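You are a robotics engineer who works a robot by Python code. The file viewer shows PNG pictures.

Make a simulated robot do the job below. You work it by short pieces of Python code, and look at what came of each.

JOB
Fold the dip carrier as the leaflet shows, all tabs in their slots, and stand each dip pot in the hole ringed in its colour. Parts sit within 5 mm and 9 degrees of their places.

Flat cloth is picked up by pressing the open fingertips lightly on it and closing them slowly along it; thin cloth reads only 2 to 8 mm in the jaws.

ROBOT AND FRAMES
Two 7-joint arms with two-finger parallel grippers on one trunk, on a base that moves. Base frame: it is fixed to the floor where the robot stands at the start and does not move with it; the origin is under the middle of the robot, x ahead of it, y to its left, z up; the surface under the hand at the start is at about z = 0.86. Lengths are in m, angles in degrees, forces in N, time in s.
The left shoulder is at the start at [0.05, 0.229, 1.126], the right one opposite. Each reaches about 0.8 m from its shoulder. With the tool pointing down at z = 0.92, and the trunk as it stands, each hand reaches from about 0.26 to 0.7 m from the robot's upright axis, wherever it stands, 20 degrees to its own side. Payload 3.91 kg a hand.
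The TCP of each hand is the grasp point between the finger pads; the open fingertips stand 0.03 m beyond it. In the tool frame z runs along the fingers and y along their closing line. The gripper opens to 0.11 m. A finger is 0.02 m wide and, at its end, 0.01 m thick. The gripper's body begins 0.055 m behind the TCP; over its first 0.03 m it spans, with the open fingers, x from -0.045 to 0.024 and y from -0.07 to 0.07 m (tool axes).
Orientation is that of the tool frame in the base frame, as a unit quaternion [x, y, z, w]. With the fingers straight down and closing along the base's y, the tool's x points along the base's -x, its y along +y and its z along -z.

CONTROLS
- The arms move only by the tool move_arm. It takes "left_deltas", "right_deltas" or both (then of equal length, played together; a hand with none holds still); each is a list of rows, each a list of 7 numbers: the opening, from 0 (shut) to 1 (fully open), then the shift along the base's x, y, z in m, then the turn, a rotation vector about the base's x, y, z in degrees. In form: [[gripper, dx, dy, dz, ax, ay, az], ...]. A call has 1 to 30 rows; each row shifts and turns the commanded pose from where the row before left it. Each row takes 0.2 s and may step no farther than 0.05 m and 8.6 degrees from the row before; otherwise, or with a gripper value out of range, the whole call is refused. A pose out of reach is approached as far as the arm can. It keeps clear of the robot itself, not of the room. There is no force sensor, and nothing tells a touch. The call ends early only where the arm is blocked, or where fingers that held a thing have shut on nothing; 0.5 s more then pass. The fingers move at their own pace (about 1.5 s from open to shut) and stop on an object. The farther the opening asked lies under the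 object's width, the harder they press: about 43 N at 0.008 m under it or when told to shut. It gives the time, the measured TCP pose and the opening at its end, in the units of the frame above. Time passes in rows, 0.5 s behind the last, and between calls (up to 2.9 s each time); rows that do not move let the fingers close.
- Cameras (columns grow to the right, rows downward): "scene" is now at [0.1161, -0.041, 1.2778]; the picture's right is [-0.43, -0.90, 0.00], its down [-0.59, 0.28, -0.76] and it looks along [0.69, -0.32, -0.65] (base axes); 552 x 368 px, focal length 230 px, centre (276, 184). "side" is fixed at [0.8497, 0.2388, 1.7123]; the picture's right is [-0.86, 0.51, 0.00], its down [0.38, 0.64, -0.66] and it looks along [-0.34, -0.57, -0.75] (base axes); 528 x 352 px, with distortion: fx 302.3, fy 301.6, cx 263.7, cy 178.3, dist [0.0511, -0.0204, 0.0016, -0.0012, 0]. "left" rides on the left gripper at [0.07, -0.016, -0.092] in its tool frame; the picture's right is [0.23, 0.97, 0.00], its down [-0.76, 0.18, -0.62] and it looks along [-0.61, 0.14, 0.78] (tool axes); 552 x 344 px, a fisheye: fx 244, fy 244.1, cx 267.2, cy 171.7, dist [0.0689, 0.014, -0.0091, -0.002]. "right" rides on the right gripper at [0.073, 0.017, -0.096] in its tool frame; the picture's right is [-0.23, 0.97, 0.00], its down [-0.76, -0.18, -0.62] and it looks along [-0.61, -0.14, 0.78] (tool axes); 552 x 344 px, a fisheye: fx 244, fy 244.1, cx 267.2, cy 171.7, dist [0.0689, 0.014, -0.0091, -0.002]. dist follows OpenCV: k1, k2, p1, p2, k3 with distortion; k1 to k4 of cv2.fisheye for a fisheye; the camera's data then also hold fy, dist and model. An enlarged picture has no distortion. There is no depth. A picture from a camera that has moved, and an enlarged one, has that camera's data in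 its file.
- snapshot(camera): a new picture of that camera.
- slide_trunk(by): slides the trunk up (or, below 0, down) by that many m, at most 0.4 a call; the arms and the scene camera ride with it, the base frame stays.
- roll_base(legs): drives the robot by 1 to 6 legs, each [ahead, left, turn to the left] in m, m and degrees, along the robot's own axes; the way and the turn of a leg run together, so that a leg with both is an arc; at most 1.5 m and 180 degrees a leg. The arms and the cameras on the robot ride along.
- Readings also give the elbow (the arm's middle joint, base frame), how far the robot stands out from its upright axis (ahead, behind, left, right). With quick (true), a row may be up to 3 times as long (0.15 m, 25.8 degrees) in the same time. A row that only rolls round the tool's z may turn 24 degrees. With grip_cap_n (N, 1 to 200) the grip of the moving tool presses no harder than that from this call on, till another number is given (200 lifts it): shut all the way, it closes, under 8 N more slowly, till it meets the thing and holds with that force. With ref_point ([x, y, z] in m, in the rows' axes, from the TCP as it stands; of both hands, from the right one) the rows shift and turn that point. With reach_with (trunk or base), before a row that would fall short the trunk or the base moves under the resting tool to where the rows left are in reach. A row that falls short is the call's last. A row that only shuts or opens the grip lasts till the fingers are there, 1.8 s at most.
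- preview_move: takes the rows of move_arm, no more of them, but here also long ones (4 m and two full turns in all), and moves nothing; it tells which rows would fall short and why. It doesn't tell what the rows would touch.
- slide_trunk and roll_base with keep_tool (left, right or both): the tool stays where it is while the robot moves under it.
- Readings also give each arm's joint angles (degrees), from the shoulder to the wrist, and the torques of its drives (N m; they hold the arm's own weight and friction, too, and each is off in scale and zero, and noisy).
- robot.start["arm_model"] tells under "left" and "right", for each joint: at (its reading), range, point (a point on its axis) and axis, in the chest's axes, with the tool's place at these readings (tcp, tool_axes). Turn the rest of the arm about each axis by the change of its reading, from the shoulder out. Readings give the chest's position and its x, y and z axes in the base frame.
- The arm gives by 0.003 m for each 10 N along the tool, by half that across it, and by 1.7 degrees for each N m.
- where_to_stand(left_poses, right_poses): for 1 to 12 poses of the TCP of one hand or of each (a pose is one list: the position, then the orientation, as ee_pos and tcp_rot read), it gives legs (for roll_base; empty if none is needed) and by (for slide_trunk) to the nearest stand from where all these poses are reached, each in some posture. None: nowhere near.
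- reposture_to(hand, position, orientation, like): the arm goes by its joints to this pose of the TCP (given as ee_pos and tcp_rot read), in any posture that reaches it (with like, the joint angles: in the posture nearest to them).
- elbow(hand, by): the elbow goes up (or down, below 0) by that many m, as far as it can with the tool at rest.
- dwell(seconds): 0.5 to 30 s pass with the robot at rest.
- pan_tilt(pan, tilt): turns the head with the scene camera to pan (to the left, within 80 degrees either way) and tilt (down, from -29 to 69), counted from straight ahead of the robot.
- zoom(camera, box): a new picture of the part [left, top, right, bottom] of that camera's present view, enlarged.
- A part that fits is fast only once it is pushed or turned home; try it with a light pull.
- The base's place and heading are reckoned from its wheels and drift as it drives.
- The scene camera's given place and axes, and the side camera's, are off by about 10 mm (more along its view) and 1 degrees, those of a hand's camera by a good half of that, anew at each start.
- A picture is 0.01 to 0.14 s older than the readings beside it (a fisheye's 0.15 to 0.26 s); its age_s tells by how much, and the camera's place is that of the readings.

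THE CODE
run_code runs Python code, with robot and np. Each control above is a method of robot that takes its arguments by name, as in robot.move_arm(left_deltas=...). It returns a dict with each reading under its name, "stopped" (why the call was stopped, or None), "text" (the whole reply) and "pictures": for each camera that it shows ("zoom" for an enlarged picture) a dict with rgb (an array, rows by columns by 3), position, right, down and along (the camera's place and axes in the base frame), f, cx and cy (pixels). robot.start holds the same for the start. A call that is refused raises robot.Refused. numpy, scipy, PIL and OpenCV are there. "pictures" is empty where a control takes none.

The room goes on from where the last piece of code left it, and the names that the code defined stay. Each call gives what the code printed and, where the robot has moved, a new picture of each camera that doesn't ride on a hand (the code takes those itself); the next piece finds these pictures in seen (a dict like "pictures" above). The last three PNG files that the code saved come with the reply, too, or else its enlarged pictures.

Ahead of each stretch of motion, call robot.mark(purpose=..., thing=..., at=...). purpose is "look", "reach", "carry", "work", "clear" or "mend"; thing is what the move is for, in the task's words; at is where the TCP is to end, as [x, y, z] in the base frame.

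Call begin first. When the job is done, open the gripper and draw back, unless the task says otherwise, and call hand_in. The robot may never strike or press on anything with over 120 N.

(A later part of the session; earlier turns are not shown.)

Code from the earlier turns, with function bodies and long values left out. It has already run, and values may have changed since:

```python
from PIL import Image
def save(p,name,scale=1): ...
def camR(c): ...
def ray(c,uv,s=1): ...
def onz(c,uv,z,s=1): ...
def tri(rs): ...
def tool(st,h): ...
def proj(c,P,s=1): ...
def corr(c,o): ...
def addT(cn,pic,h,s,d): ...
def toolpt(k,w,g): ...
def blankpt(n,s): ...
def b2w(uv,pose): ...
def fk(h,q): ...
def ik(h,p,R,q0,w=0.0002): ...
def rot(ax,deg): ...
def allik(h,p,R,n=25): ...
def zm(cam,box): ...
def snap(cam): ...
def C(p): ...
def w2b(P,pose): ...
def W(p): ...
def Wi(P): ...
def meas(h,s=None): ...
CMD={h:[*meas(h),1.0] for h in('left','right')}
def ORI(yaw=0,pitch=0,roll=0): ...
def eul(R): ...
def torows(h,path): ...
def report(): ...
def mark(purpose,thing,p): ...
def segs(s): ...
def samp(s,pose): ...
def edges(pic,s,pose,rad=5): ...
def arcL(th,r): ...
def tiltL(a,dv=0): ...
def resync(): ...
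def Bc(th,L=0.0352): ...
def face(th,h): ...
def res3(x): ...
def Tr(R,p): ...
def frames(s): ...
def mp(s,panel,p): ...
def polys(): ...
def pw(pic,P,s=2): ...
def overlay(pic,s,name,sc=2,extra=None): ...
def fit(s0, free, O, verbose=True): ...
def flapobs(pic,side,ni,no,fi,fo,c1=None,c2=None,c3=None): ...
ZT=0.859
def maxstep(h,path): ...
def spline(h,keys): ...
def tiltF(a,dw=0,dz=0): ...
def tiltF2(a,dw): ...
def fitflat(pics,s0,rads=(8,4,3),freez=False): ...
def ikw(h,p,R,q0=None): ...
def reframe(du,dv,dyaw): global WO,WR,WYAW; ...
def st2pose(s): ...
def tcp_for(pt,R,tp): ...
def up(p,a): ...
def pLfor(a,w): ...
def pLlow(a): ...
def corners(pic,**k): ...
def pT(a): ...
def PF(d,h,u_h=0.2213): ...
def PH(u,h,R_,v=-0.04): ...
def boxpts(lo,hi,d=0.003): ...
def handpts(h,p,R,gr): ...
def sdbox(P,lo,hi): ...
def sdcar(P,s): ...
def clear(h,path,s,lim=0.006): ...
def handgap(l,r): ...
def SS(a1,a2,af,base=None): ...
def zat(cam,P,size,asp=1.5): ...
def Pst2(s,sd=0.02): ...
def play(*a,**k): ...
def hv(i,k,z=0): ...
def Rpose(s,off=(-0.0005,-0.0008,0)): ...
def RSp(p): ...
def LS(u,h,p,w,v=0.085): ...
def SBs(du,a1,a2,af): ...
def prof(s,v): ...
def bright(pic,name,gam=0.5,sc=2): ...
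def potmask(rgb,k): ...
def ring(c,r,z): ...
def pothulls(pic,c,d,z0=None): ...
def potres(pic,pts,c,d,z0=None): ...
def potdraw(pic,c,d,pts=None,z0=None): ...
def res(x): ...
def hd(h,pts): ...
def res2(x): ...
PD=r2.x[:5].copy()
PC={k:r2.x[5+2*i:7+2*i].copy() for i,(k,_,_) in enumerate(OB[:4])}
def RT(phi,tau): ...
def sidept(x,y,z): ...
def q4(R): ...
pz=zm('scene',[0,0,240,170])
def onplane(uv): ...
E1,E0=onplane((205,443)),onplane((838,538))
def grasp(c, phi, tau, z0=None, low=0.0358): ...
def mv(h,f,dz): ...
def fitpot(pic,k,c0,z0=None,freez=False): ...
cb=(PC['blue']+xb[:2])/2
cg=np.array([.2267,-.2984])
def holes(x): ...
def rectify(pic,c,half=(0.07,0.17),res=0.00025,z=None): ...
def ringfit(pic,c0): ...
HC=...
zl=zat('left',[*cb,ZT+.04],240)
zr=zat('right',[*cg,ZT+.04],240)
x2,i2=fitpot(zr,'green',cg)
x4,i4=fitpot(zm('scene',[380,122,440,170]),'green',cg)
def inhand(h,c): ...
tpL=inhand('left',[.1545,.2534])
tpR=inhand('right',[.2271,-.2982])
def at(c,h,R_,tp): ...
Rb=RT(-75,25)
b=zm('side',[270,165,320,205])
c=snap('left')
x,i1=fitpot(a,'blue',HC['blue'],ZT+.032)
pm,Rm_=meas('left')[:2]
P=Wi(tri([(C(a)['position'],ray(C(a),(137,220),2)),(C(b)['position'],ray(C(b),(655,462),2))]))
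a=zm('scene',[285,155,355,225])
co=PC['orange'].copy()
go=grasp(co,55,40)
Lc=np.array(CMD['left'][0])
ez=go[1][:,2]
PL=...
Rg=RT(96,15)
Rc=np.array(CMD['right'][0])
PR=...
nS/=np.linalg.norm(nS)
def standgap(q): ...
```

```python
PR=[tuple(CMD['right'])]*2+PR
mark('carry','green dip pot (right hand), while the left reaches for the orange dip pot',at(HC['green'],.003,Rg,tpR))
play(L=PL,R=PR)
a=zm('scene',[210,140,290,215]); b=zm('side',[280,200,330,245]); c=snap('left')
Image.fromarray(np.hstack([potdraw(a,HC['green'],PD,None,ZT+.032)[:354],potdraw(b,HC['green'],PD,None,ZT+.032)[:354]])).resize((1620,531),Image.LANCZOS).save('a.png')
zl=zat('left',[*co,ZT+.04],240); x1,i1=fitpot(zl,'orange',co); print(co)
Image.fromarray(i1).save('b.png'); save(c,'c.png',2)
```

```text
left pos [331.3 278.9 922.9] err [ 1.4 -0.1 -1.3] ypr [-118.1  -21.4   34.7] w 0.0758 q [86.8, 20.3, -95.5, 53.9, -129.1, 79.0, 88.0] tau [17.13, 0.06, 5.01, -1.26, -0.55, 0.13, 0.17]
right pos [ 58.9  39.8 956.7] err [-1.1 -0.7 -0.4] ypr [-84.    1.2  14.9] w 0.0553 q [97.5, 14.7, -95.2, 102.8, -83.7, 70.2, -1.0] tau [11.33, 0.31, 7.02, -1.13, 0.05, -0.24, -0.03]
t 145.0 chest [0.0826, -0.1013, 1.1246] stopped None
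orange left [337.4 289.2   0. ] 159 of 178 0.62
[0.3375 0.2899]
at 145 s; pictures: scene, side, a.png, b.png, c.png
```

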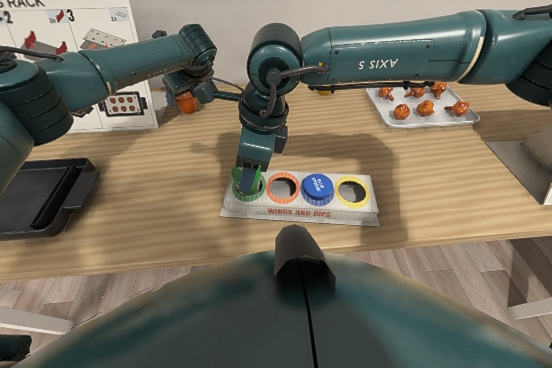

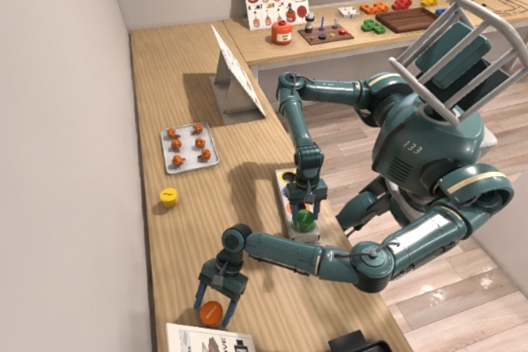

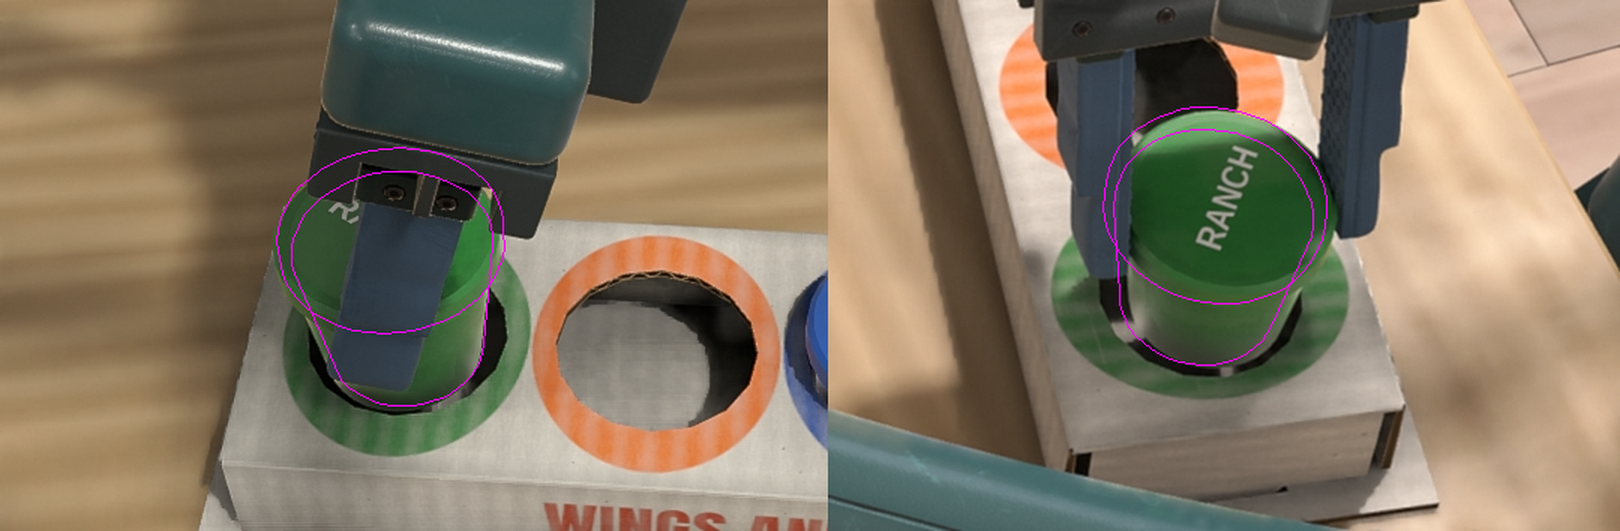

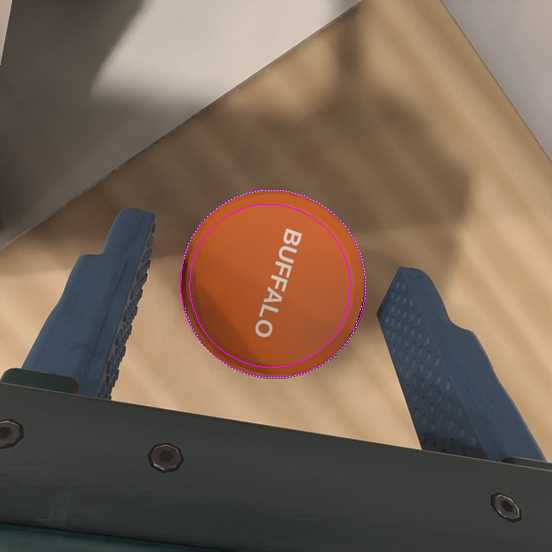

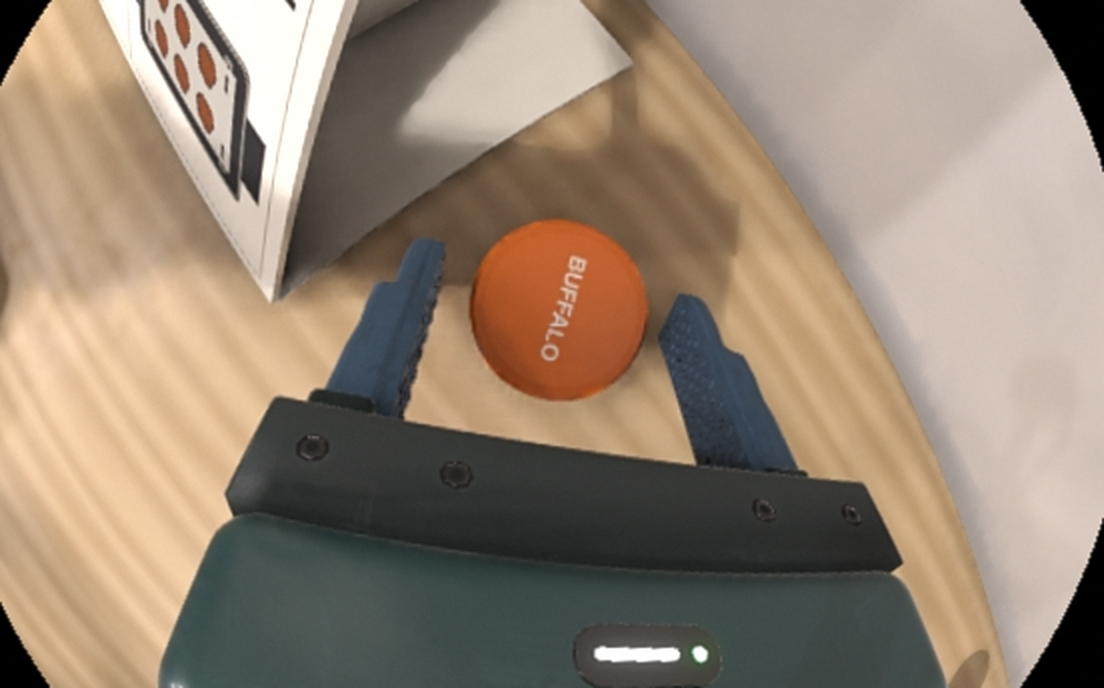

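```python
play(L=spline('left',[(4,None,None,0.4)]),R=spline('right',[(4,at(HC['green']+[.0016,-.0006],.003,Rg,tpR),None,None)]),grip_cap_n=15)
mark('clear','green dip pot',np.array(CMD['right'][0])+[0,0,.03])
play(R=spline('right',[(1,None,None,.076/.11)]))
a=zm('side',[280,200,330,245]); save(a,'a.png',2)
zl=zat('left',[*co,ZT+.04],240); x1,i1=fitpot(zl,'orange',co)
b=zm('side',[189,291,233,335]); x2,i2=fitpot(b,'orange',co)
Image.fromarray(i1).save('b.png'); Image.fromarray(i2).save('c.png')
```

```text
left pos [331.5 279.1 922.8] err [ 1.5  0.  -1.4] ypr [-118.1  -21.4   34.7] w 0.0579 q [86.7, 20.3, -95.5, 53.9, -129.0, 79.0, 87.9] tau [17.17, -0.73, 5.03, -1.49, -0.56, 0.13, 0.14]
right pos [ 59.2  40.7 928.4] err [-2.4  0.8  0.3] ypr [-84.    1.2  14.9] w 0.0553 q [94.8, 14.4, -97.4, 102.5, -86.8, 67.9, -1.0] tau [11.53, 0.22, 6.25, -0.28, 0.24, -0.12, -0.03]
t 146.3 chest [0.0826, -0.1013, 1.1246] stopped None
left pos [331.4 279.1 922.8] err [ 1.4 -0.  -1.4] ypr [-118.1  -21.4   34.7] w 0.0555 q [86.7, 20.3, -95.5, 53.9, -129.1, 79.0, 88.0] tau [17.33, -0.15, 5.03, -1.29, -0.52, 0.12, 0.16]
right pos [ 59.4  40.9 928.4] err [-2.3  1.   0.3] ypr [-84.1   1.4  14.9] w 0.0762 q [94.8, 14.4, -97.4, 102.4, -86.7, 67.9, -1.1] tau [10.27, 0.06, 5.74, -0.45, 0.22, 0.02, -0.08]
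t 147.2 chest [0.0825, -0.1013, 1.1246] stopped None
orange left [337.1 289.4   0. ] 136 of 186 0.69
orange side [337.4 290.3   0. ] 69 of 178 0.35
at 147 s; pictures: scene, side, a.png, b.png, c.png
```

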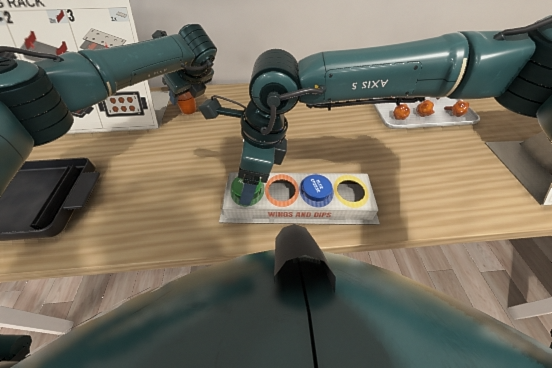

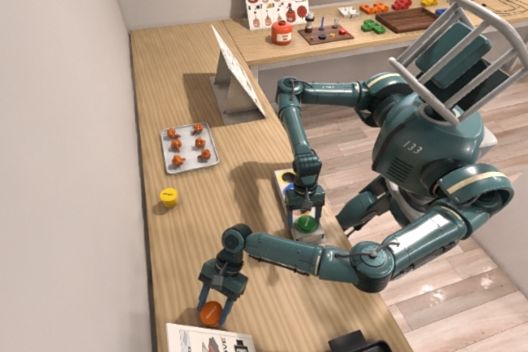

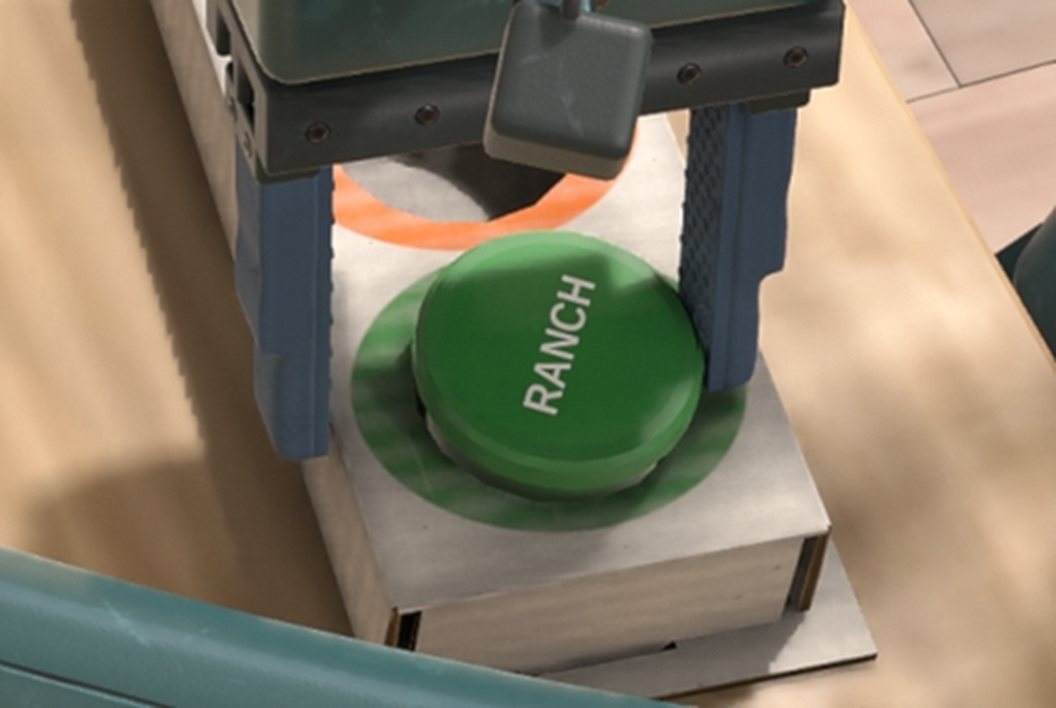

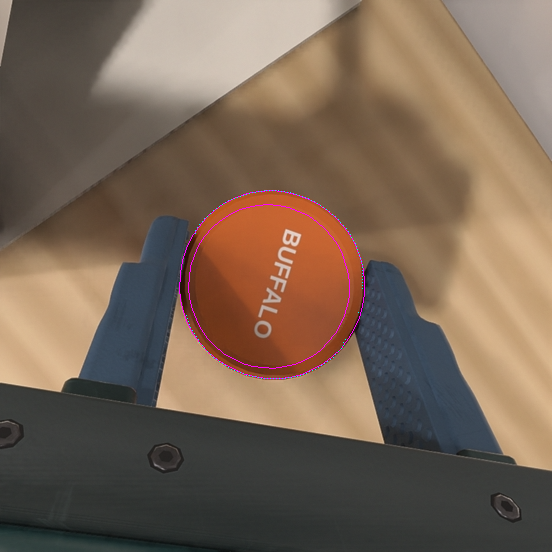

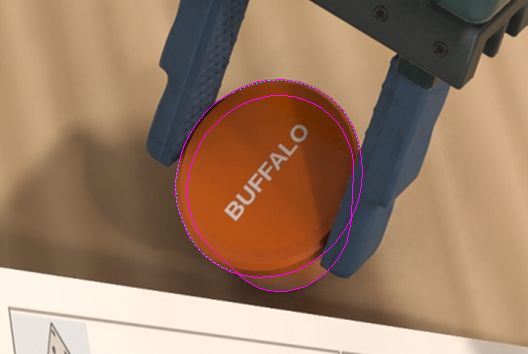

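```python
pa=zm('scene',[210,130,400,256]); save(pa,'a.png',2)
for k,d in(('orange',-.006),('blue',-.003),('yellow',0)):
    v=ringfit(pa,HC[k]+[d,0]); print(k,(HC[k]*1000).round(1),(v[0]*1000).round(1),v[1])
b=zm('scene',[218,175,278,230]); save(b,'b.png',2)
zr=zat('right',[*HC['green'],ZT+.04],240); save(zr,'c.png',2)
pm,Rm_=meas('right')[:2]
for sy in(1,-1): print(pm+Rm_@[-.01,sy*.038,.03]-[0,0,ZT])
```

```text
orange [ 64.8 -22. ] [ 58.5 -21.1  40.   33.7] 46
blue [ 69.4 -89.9] [ 67.7 -89.5  40.1  33.5] 46
yellow [  74.  -157.5] [  75.5 -156.    40.    33.6] 46
[0.0975 0.043  0.038 ]
[0.0219 0.035  0.0377]
at 147 s; pictures: a.png, b.png, c.png
```

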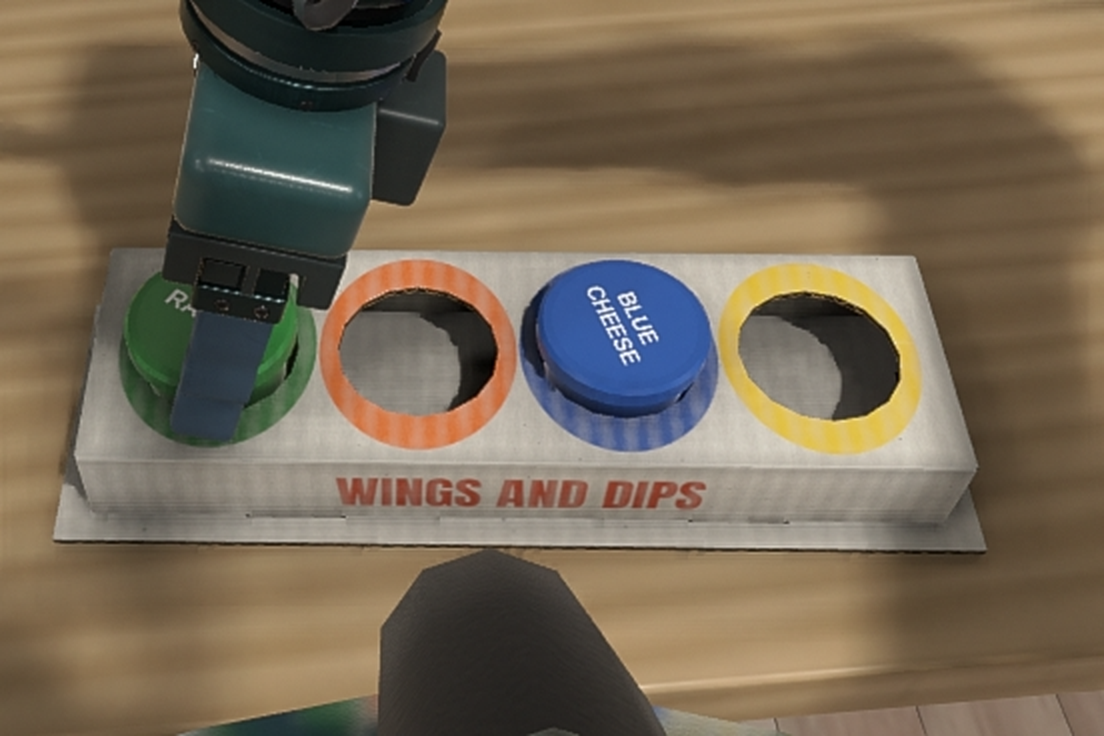

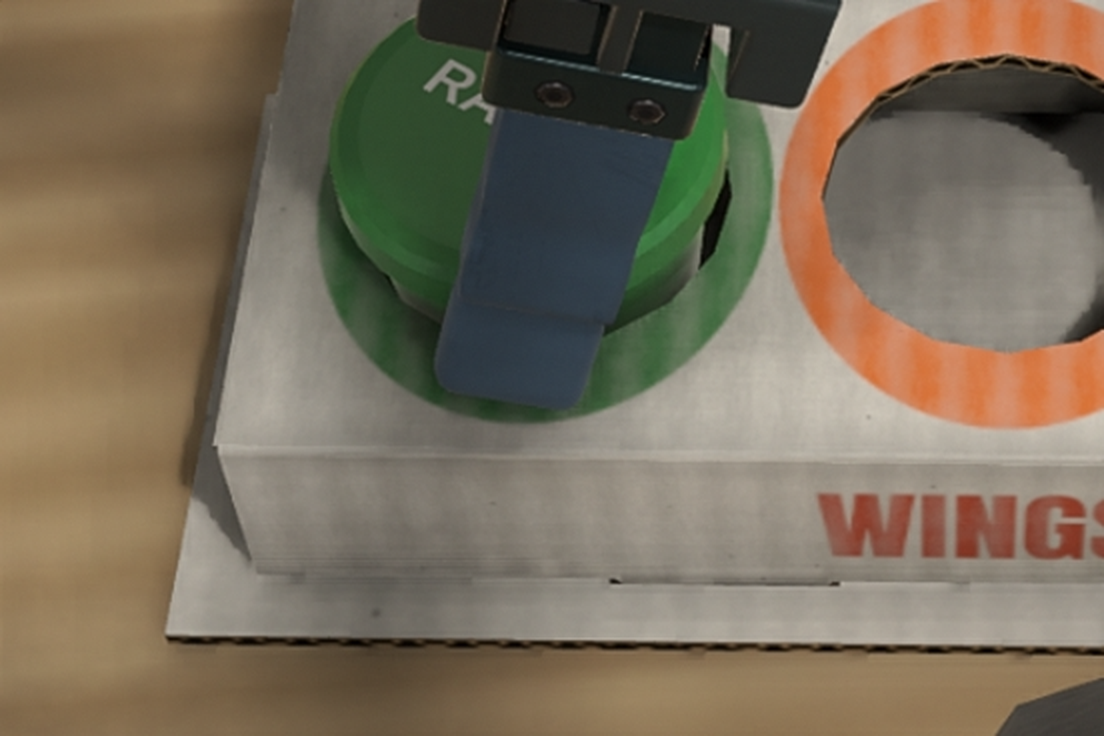

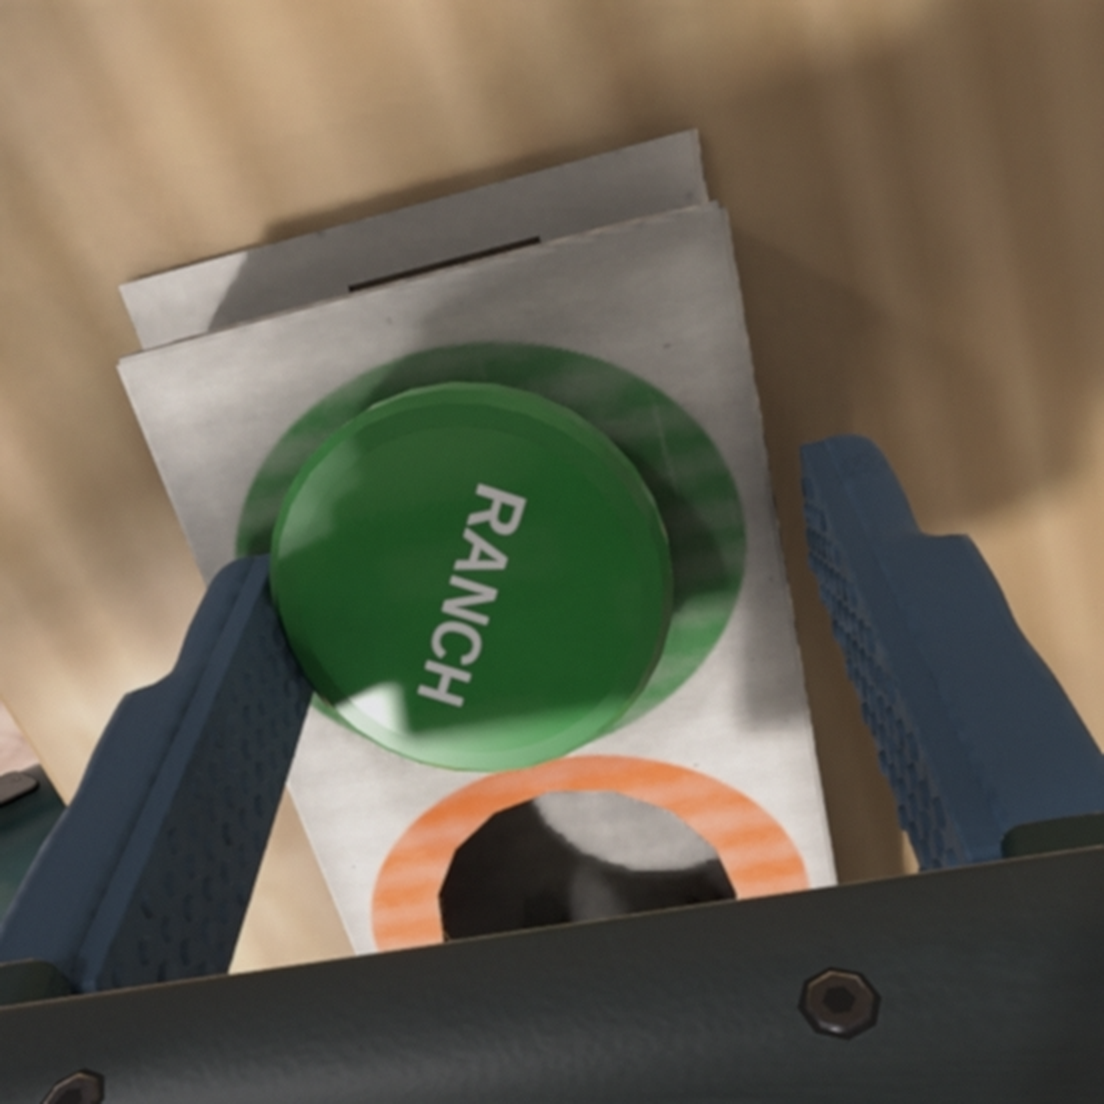

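```python
HC.update(orange=np.array([.0585,-.0209]),yellow=np.array([.0755,-.1558]),blue=np.array([.0672,-.0887]),green=np.array([.0499,.0465]))
tpL=inhand('left',[.3374,.2900])
cy_=np.array([.4928,-.1026]); gy=grasp(cy_,16,48,low=0.0368); gy=(gy[0]+[0,0,.0012],gy[1]); ez=gy[1][:,2]
Rc=np.array(CMD['right'][0]); Lc=np.array(CMD['left'][0])
PR=spline('right',[(3,Rc+[-.004,0,.036],None,None),(14,gy[0]-.07*ez+[0,0,.008],RT(20,47),.08/.11),(3,gy[0]-.028*ez+[0,0,.003],gy[1],None),(4,gy[0],None,None)])
Ro=RT(-55,40)
PL=[tuple(CMD['left'])]*2+spline('left',[(3,Lc+[-.018,-.026,.04],None,None),(17,at(HC['orange']+[.014,.012],.072,RT(-50,40),tpL),RT(-50,40),None),(2,at(HC['orange'],.054,Ro,tpL),Ro,None),(3,at(HC['orange'],.033,Ro,tpL),None,None)])
print(len(PL),len(PR))
for i in range(max(len(PL),len(PR))):
    l,r_=PL[min(i,len(PL)-1)],PR[min(i,len(PR)-1)]
    print(i,np.round(np.array(l[0])+l[1]@tpL-[0,0,ZT],3),np.round(r_[0],3),round(handgap(l,r_),3),round(standgap(l),3))
play(L=PL,R=PR,preview=True); print(ikw('left',*PL[-1][:2]),ikw('right',*gy))
```

```text
28 24
0 [0.336 0.29  0.001] [0.061 0.04  0.937] 0.173 0.031
1 [0.336 0.29  0.001] [0.059 0.04  0.954] 0.18 0.031
2 [0.333 0.286 0.011] [0.058 0.04  0.964] 0.176 0.035
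3 [0.326 0.275 0.029] [0.062 0.038 0.966] 0.158 0.043
4 [0.318 0.264 0.041] [0.075 0.031 0.969] 0.14 0.053
5 [0.31  0.253 0.045] [0.095 0.021 0.97 ] 0.128 0.062
6 [0.3   0.24  0.048] [0.12  0.008 0.972] 0.112 0.071
7 [0.288 0.226 0.051] [ 0.151 -0.007  0.974] 0.096 0.081
8 [0.276 0.211 0.054] [ 0.184 -0.023  0.975] 0.081 0.089
9 [0.262 0.195 0.057] [ 0.22  -0.041  0.976] 0.079 0.096
10 [0.248 0.178 0.059] [ 0.257 -0.058  0.977] 0.078 0.104
11 [0.233 0.16  0.061] [ 0.293 -0.074  0.978] 0.1 0.113
12 [0.217 0.142 0.063] [ 0.328 -0.089  0.978] 0.121 0.123
13 [0.201 0.123 0.065] [ 0.36  -0.102  0.979] 0.146 0.13
14 [0.185 0.105 0.067] [ 0.389 -0.112  0.979] 0.164 0.13
15 [0.168 0.087 0.068] [ 0.412 -0.119  0.979] 0.189 0.132
16 [0.152 0.069 0.069] [ 0.429 -0.121  0.979] 0.203 0.135
17 [0.136 0.053 0.07 ] [ 0.441 -0.119  0.972] 0.213 0.139
18 [0.121 0.037 0.071] [ 0.451 -0.115  0.958] 0.226 0.145
19 [0.107 0.023 0.071] [ 0.459 -0.112  0.946] 0.23 0.152
20 [0.094 0.011 0.072] [ 0.466 -0.11   0.939] 0.238 0.16
21 [ 0.082 -0.     0.072] [ 0.472 -0.109  0.932] 0.248 0.168
22 [ 0.073 -0.009  0.072] [ 0.477 -0.107  0.927] 0.257 0.175
23 [ 0.063 -0.017  0.065] [ 0.479 -0.107  0.925] 0.265 0.181
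24 [ 0.058 -0.021  0.054] [ 0.479 -0.107  0.925] 0.269 0.185
25 [ 0.058 -0.021  0.045] [ 0.479 -0.107  0.925] 0.27 0.185
26 [ 0.058 -0.021  0.037] [ 0.479 -0.107  0.925] 0.271 0.185
27 [ 0.058 -0.021  0.033] [ 0.479 -0.107  0.925] 0.271 0.185
every row is in reach
(array([  90.,   41.,  -96.,  131., -116.,   52.,   37.]), np.float64(0.0), np.float64(0.0)) (array([  85.,    7., -100.,   27.,  -98.,   35.,   21.]), np.float64(0.0), np.float64(0.0))
at 147 s; pictures: scene, side
```

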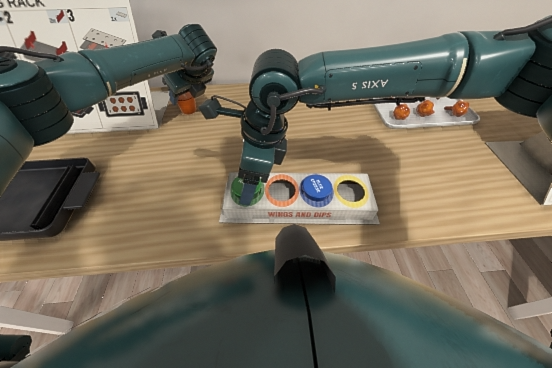

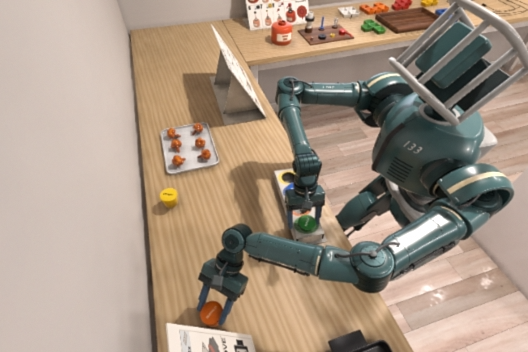

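```python
PR=spline('right',[(3,Rc+[-.004,0,.036],None,None),(6,[.16,-.07,.98],RT(68,27),.08/.11),(10,gy[0]-.07*ez+[0,0,.008],RT(20,47),None),(3,gy[0]-.028*ez+[0,0,.003],gy[1],None),(4,gy[0],None,None)])
PL=[tuple(CMD['left'])]*2+PL
print(len(PL),len(PR),min(handgap(PL[min(i,len(PL)-1)],PR[min(i,len(PR)-1)]) for i in range(30)))
assert max(len(PL),len(PR))<=30
mark('carry','orange dip pot (left hand), while the right reaches for the yellow dip pot',at(HC['orange'],.004,Ro,tpL))
play(L=PL,R=PR)
a=zm('scene',[245,140,325,215]); b=zm('side',[273,183,323,228]); c=snap('left')
Image.fromarray(np.hstack([potdraw(a,HC['orange'],PD,None,ZT+.033)[:354],potdraw(b,HC['orange'],PD,None,ZT+.033)[:354]])).resize((1620,531),Image.LANCZOS).save('a.png')
zr=zat('right',[*cy_,ZT+.04],240); x1,i1=fitpot(zr,'yellow',cy_); print(cy_)
d=zm('side',[147,175,191,219])
Image.fromarray(np.hstack([i1[100:454],d['rgb']])).save('b.png'); save(c,'c.png',2)
```

```text
30 26 0.11809116019913712
left pos [ 51.6  -9.9 954.7] err [ 1.3  1.6 -1.1] ypr [118.3 -21.9 -34.6] w 0.0555 q [89.4, 41.0, -95.0, 131.1, -116.7, 51.8, 36.5] tau [10.82, 0.14, 6.43, -1.06, -0.23, -0.54, 0.11]
right pos [ 477.  -106.4  925.3] err [-1.6  0.3  0.8] ypr [-157.   -45.6   16.6] w 0.0804 q [83.3, 6.8, -91.6, 27.1, -106.2, 36.7, 20.3] tau [16.51, -0.3, 3.28, -0.31, -0.07, -0.61, -0.06]
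t 153.4 chest [0.0825, -0.101, 1.1261] stopped None
yellow right [ 490.3 -102.5   -0. ] 181 of 182 0.53
[ 0.4928 -0.1026]
at 153 s; pictures: scene, side, a.png, b.png, c.png
```

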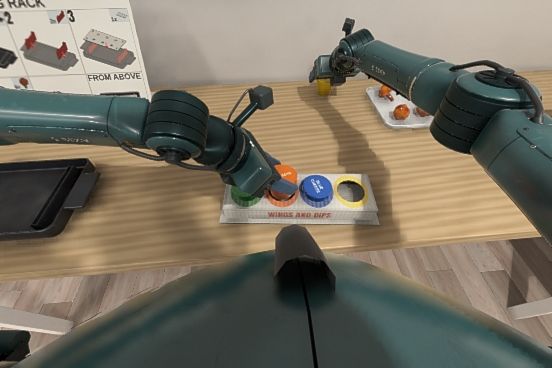

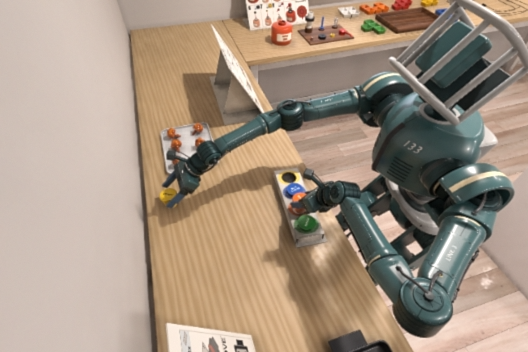

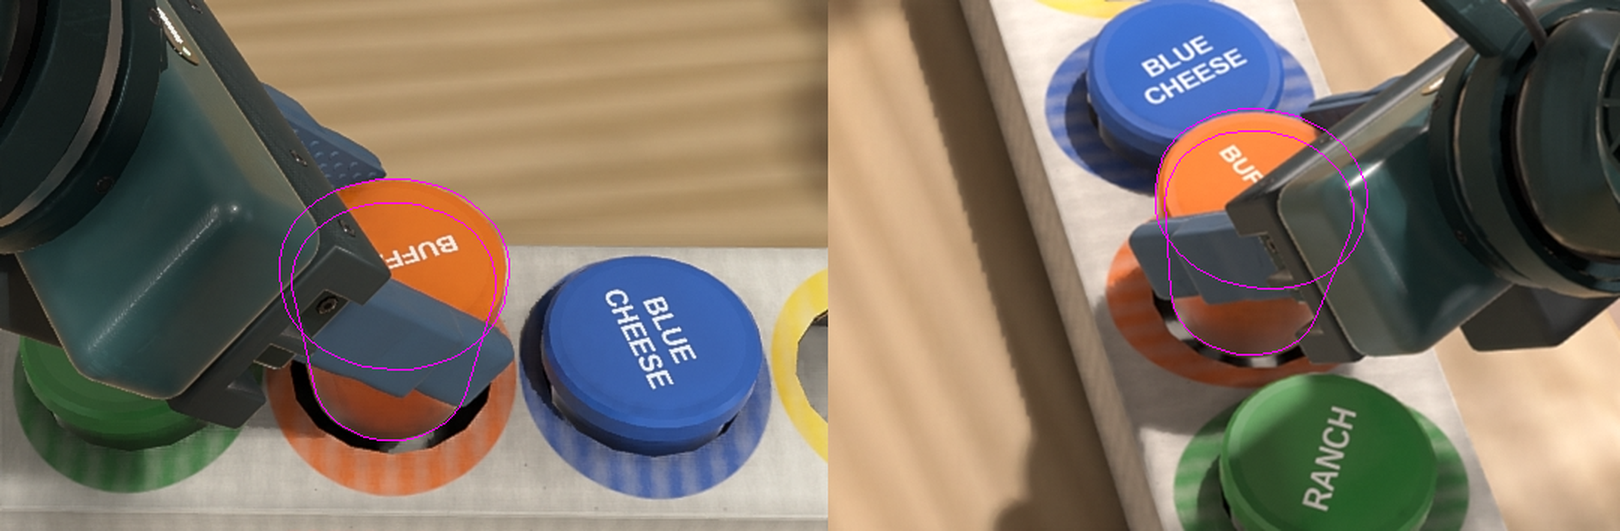

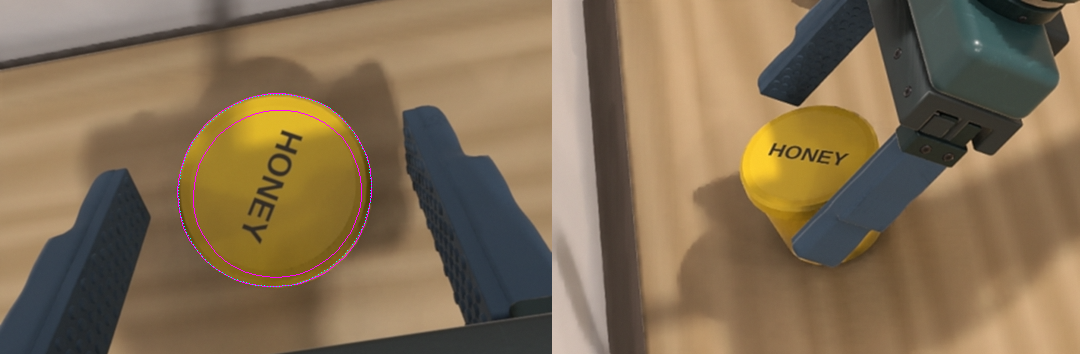

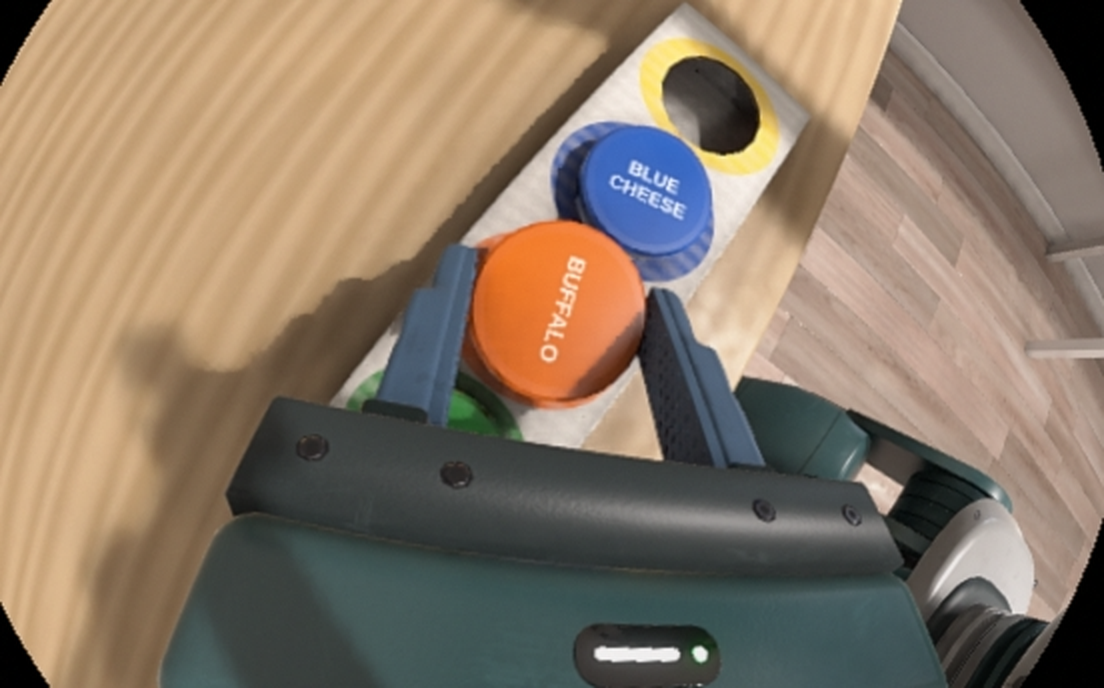

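```python
play(L=spline('left',[(4,at(HC['orange']+[.0003,-.0005],.0053,Ro,tpL),None,None)]),R=spline('right',[(1,gy[0]+[.0012,0,-.0016],None,0.4),(3,None,None,None)]),grip_cap_n=15)
pm,Rm_=meas('left')[:2]
for sy in(1,-1): print(pm+Rm_@[-.01,sy*.03,.03]-[0,0,ZT])
mark('clear','orange dip pot',np.array(CMD['left'][0])+[0,0,.03])
play(L=spline('left',[(1,None,None,.074/.11)]))
pa=zm('scene',[210,130,400,256]); save(pa,'a.png',2)
v=ringfit(pa,HC['yellow']); print(HC['yellow'],(v[0]*1000).round(1),v[1])
zr=zat('right',[*cy_,ZT+.04],240); x1,i1=fitpot(zr,'yellow',cy_)
d=zm('side',[147,175,191,219]); x2,i2=fitpot(d,'yellow',cy_)
Image.fromarray(np.hstack([i1[100:454],i2])).save('b.png'); save(snap('left'),'c.png',2)
```

```text
left pos [ 51.1 -11.2 929. ] err [0.5 0.8 0.9] ypr [118.3 -21.9 -34.6] w 0.0555 q [85.3, 40.6, -96.7, 130.1, -122.3, 50.6, 37.2] tau [11.3, -0.38, 6.61, -0.04, -0.21, -0.37, 0.17]
right pos [ 478.2 -105.8  922.6] err [-1.7  0.9 -0.3] ypr [-156.9  -45.6   16.8] w 0.0628 q [83.0, 5.8, -91.0, 24.9, -105.3, 36.4, 18.4] tau [16.61, -0.62, 3.3, -0.79, 0.01, -0.62, -0.11]
t 154.7 chest [0.0824, -0.101, 1.1261] stopped None
[ 0.0334 -0.0381  0.0406]
[ 0.0824 -0.0035  0.0407]
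left pos [ 51.1 -11.2 929.1] err [0.5 0.8 1. ] ypr [118.3 -21.9 -34.6] w 0.0737 q [85.3, 40.6, -96.7, 130.1, -122.3, 50.6, 37.2] tau [10.69, -0.25, 6.32, -0.27, -0.22, -0.36, 0.16]
right pos [ 478.3 -106.   922.6] err [-1.6  0.7 -0.3] ypr [-156.9  -45.6   16.8] w 0.0556 q [82.9, 5.8, -91.0, 24.8, -105.3, 36.4, 18.3] tau [16.81, -0.32, 3.07, -0.27, -0.13, -0.57, -0.03]
t 155.7 chest [0.0824, -0.101, 1.1261] stopped None
[ 0.0755 -0.1558] [  75.5 -156.    40.1   33.6] 46
yellow right [ 490.8 -101.1   -0. ] 167 of 193 0.61
yellow side [ 492.2 -101.3   -0. ] 97 of 163 0.52
at 156 s; pictures: scene, side, a.png, b.png, c.png
```

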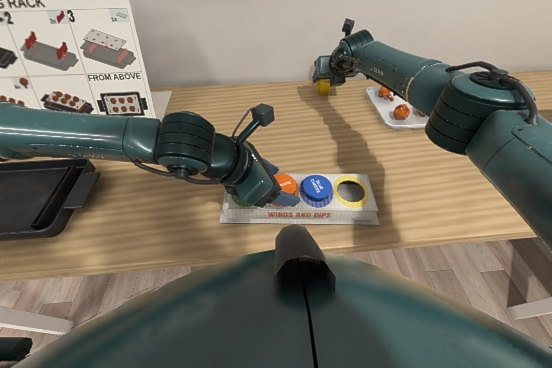

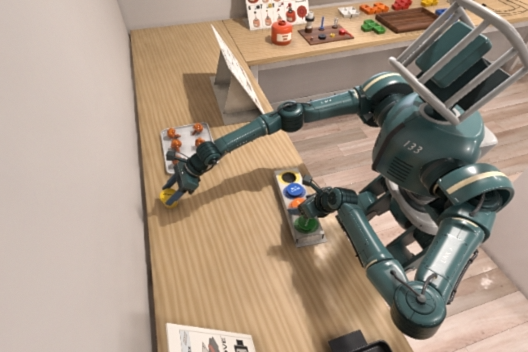

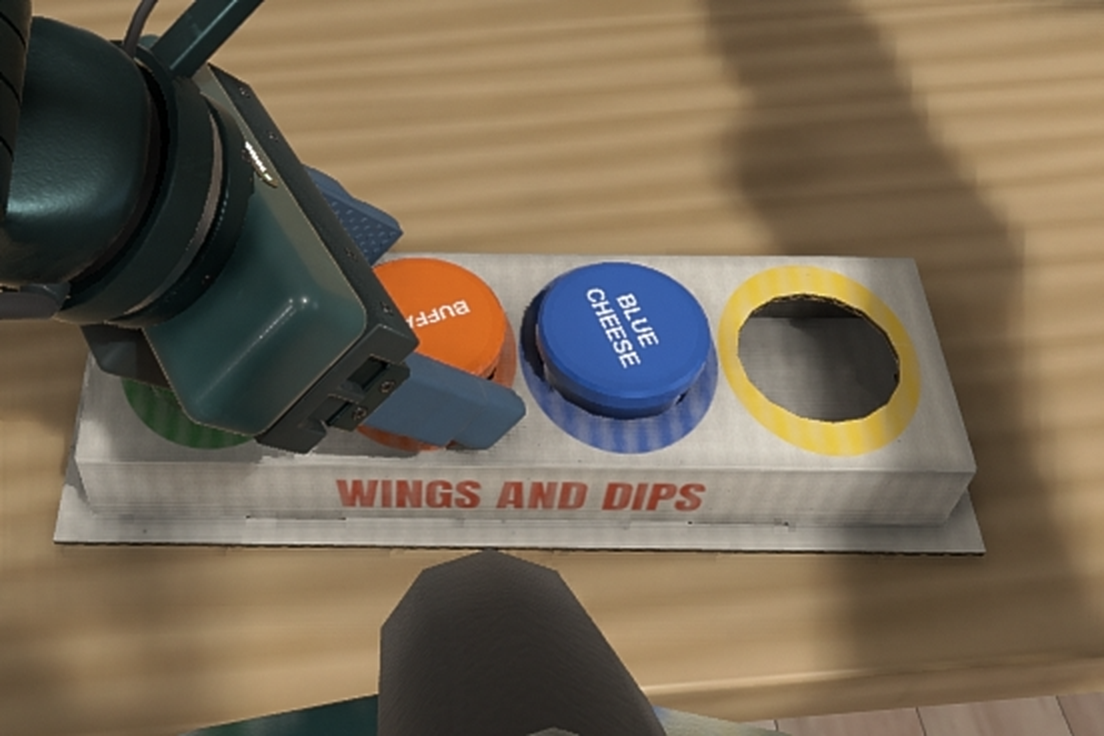

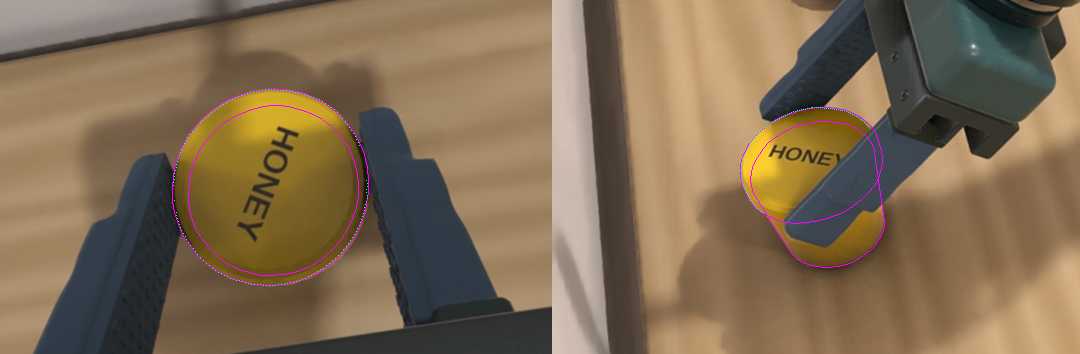

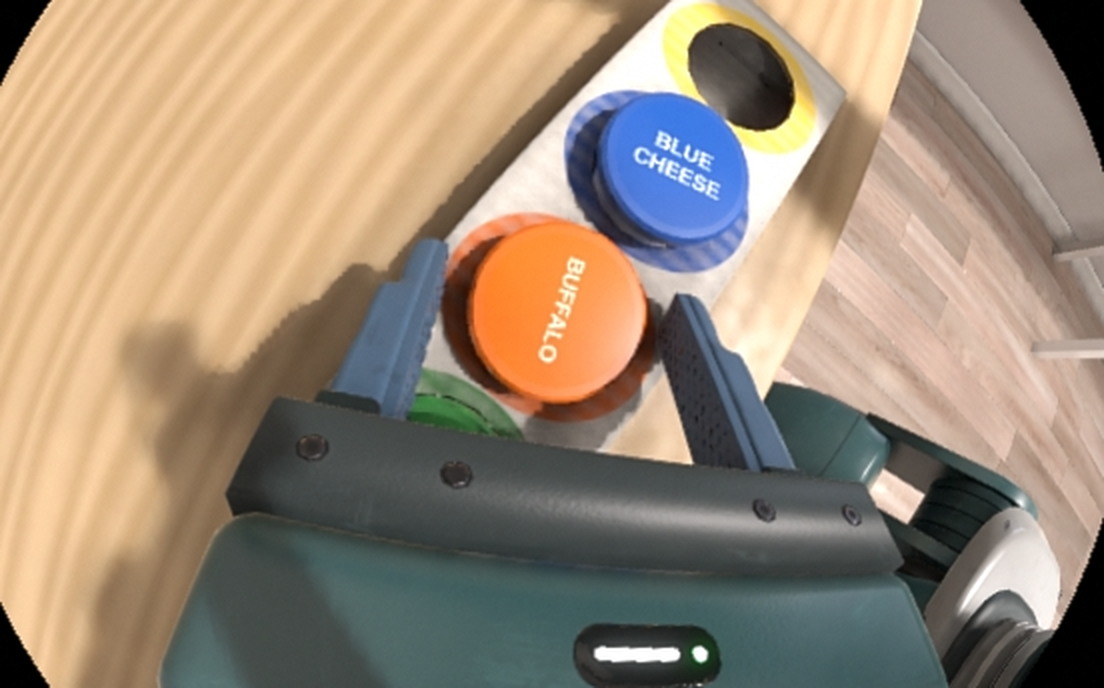

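```python
tpR=inhand('right',[.4920,-.1012]); Ry=RT(78,48)
Rc=np.array(CMD['right'][0]); Lc=np.array(CMD['left'][0])
PL=spline('left',[(3,Lc+[-.004,.008,.04],None,None),(9,[.09,.19,1.04],RT(-55,25),1.0)])
hy=HC['yellow']+[.0012,-.0004]
PR=spline('right',[(3,Rc+[-.025,-.007,.04],None,None),(13,at(hy+[.02,0],.07,RT(74,48),tpR),RT(74,48),None),(2,at(hy,.053,Ry,tpR),Ry,None),(3,at(hy,.032,Ry,tpR),None,None)])
print(len(PL),len(PR),min(handgap(PL[min(i,len(PL)-1)],PR[min(i,len(PR)-1)]) for i in range(30)),ikw('right',*PR[-1][:2]))
import io,contextlib
buf=io.StringIO()
with contextlib.redirect_stdout(buf): play(L=PL,R=PR,preview=True)
print(buf.getvalue()); assert 'every row is in reach' in buf.getvalue()
mark('carry','yellow dip pot',at(hy,.003,Ry,tpR))
play(L=PL,R=PR)
a=zm('scene',[315,145,395,220]); b=zm('side',[264,152,314,197]); c=snap('right')
Image.fromarray(np.hstack([potdraw(a,HC['yellow'],PD,None,ZT+.032)[:354],potdraw(b,HC['yellow'],PD,None,ZT+.032)[:354]])).resize((1620,531),Image.LANCZOS).save('a.png'); save(c,'c.png',2)
pm,Rm_=meas('right')[:2]
for sy in(1,-1): print(pm+Rm_@[-.01,sy*.03,.03]-[0,0,ZT])
print(pm+Rm_@tpR-[0,0,ZT])
```

```text
12 21 0.22423521983652936 (array([ 80.,  75., -89., 132., -81.,  39., -22.]), np.float64(0.0), np.float64(0.0))
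every row is in reach

left pos [  88.7  191.1 1039.3] err [-1.3  1.1 -0.7] ypr [122.3 -14.1 -21.2] w 0.1096 q [102.5, 63.3, -88.8, 114.6, -75.2, 74.0, -10.7] tau [10.18, -1.78, 6.6, -2.17, 0.14, -0.29, 0.15]
right pos [  71.9 -170.4  953.9] err [-2.5  0.2 -0.7] ypr [-98.2  -9.   47.4] w 0.0555 q [87.6, 75.1, -97.6, 131.7, -80.5, 37.0, -22.3] tau [6.38, 0.68, 5.84, 0.17, 0.28, -0.73, -0.1]
t 160.2 chest [0.0821, -0.1004, 1.1265] stopped None
[ 0.1046 -0.1614  0.0674]
[ 0.0459 -0.1488  0.0674]
[ 0.0742 -0.1559  0.0313]
at 160 s; pictures: scene, side, a.png, c.png
```

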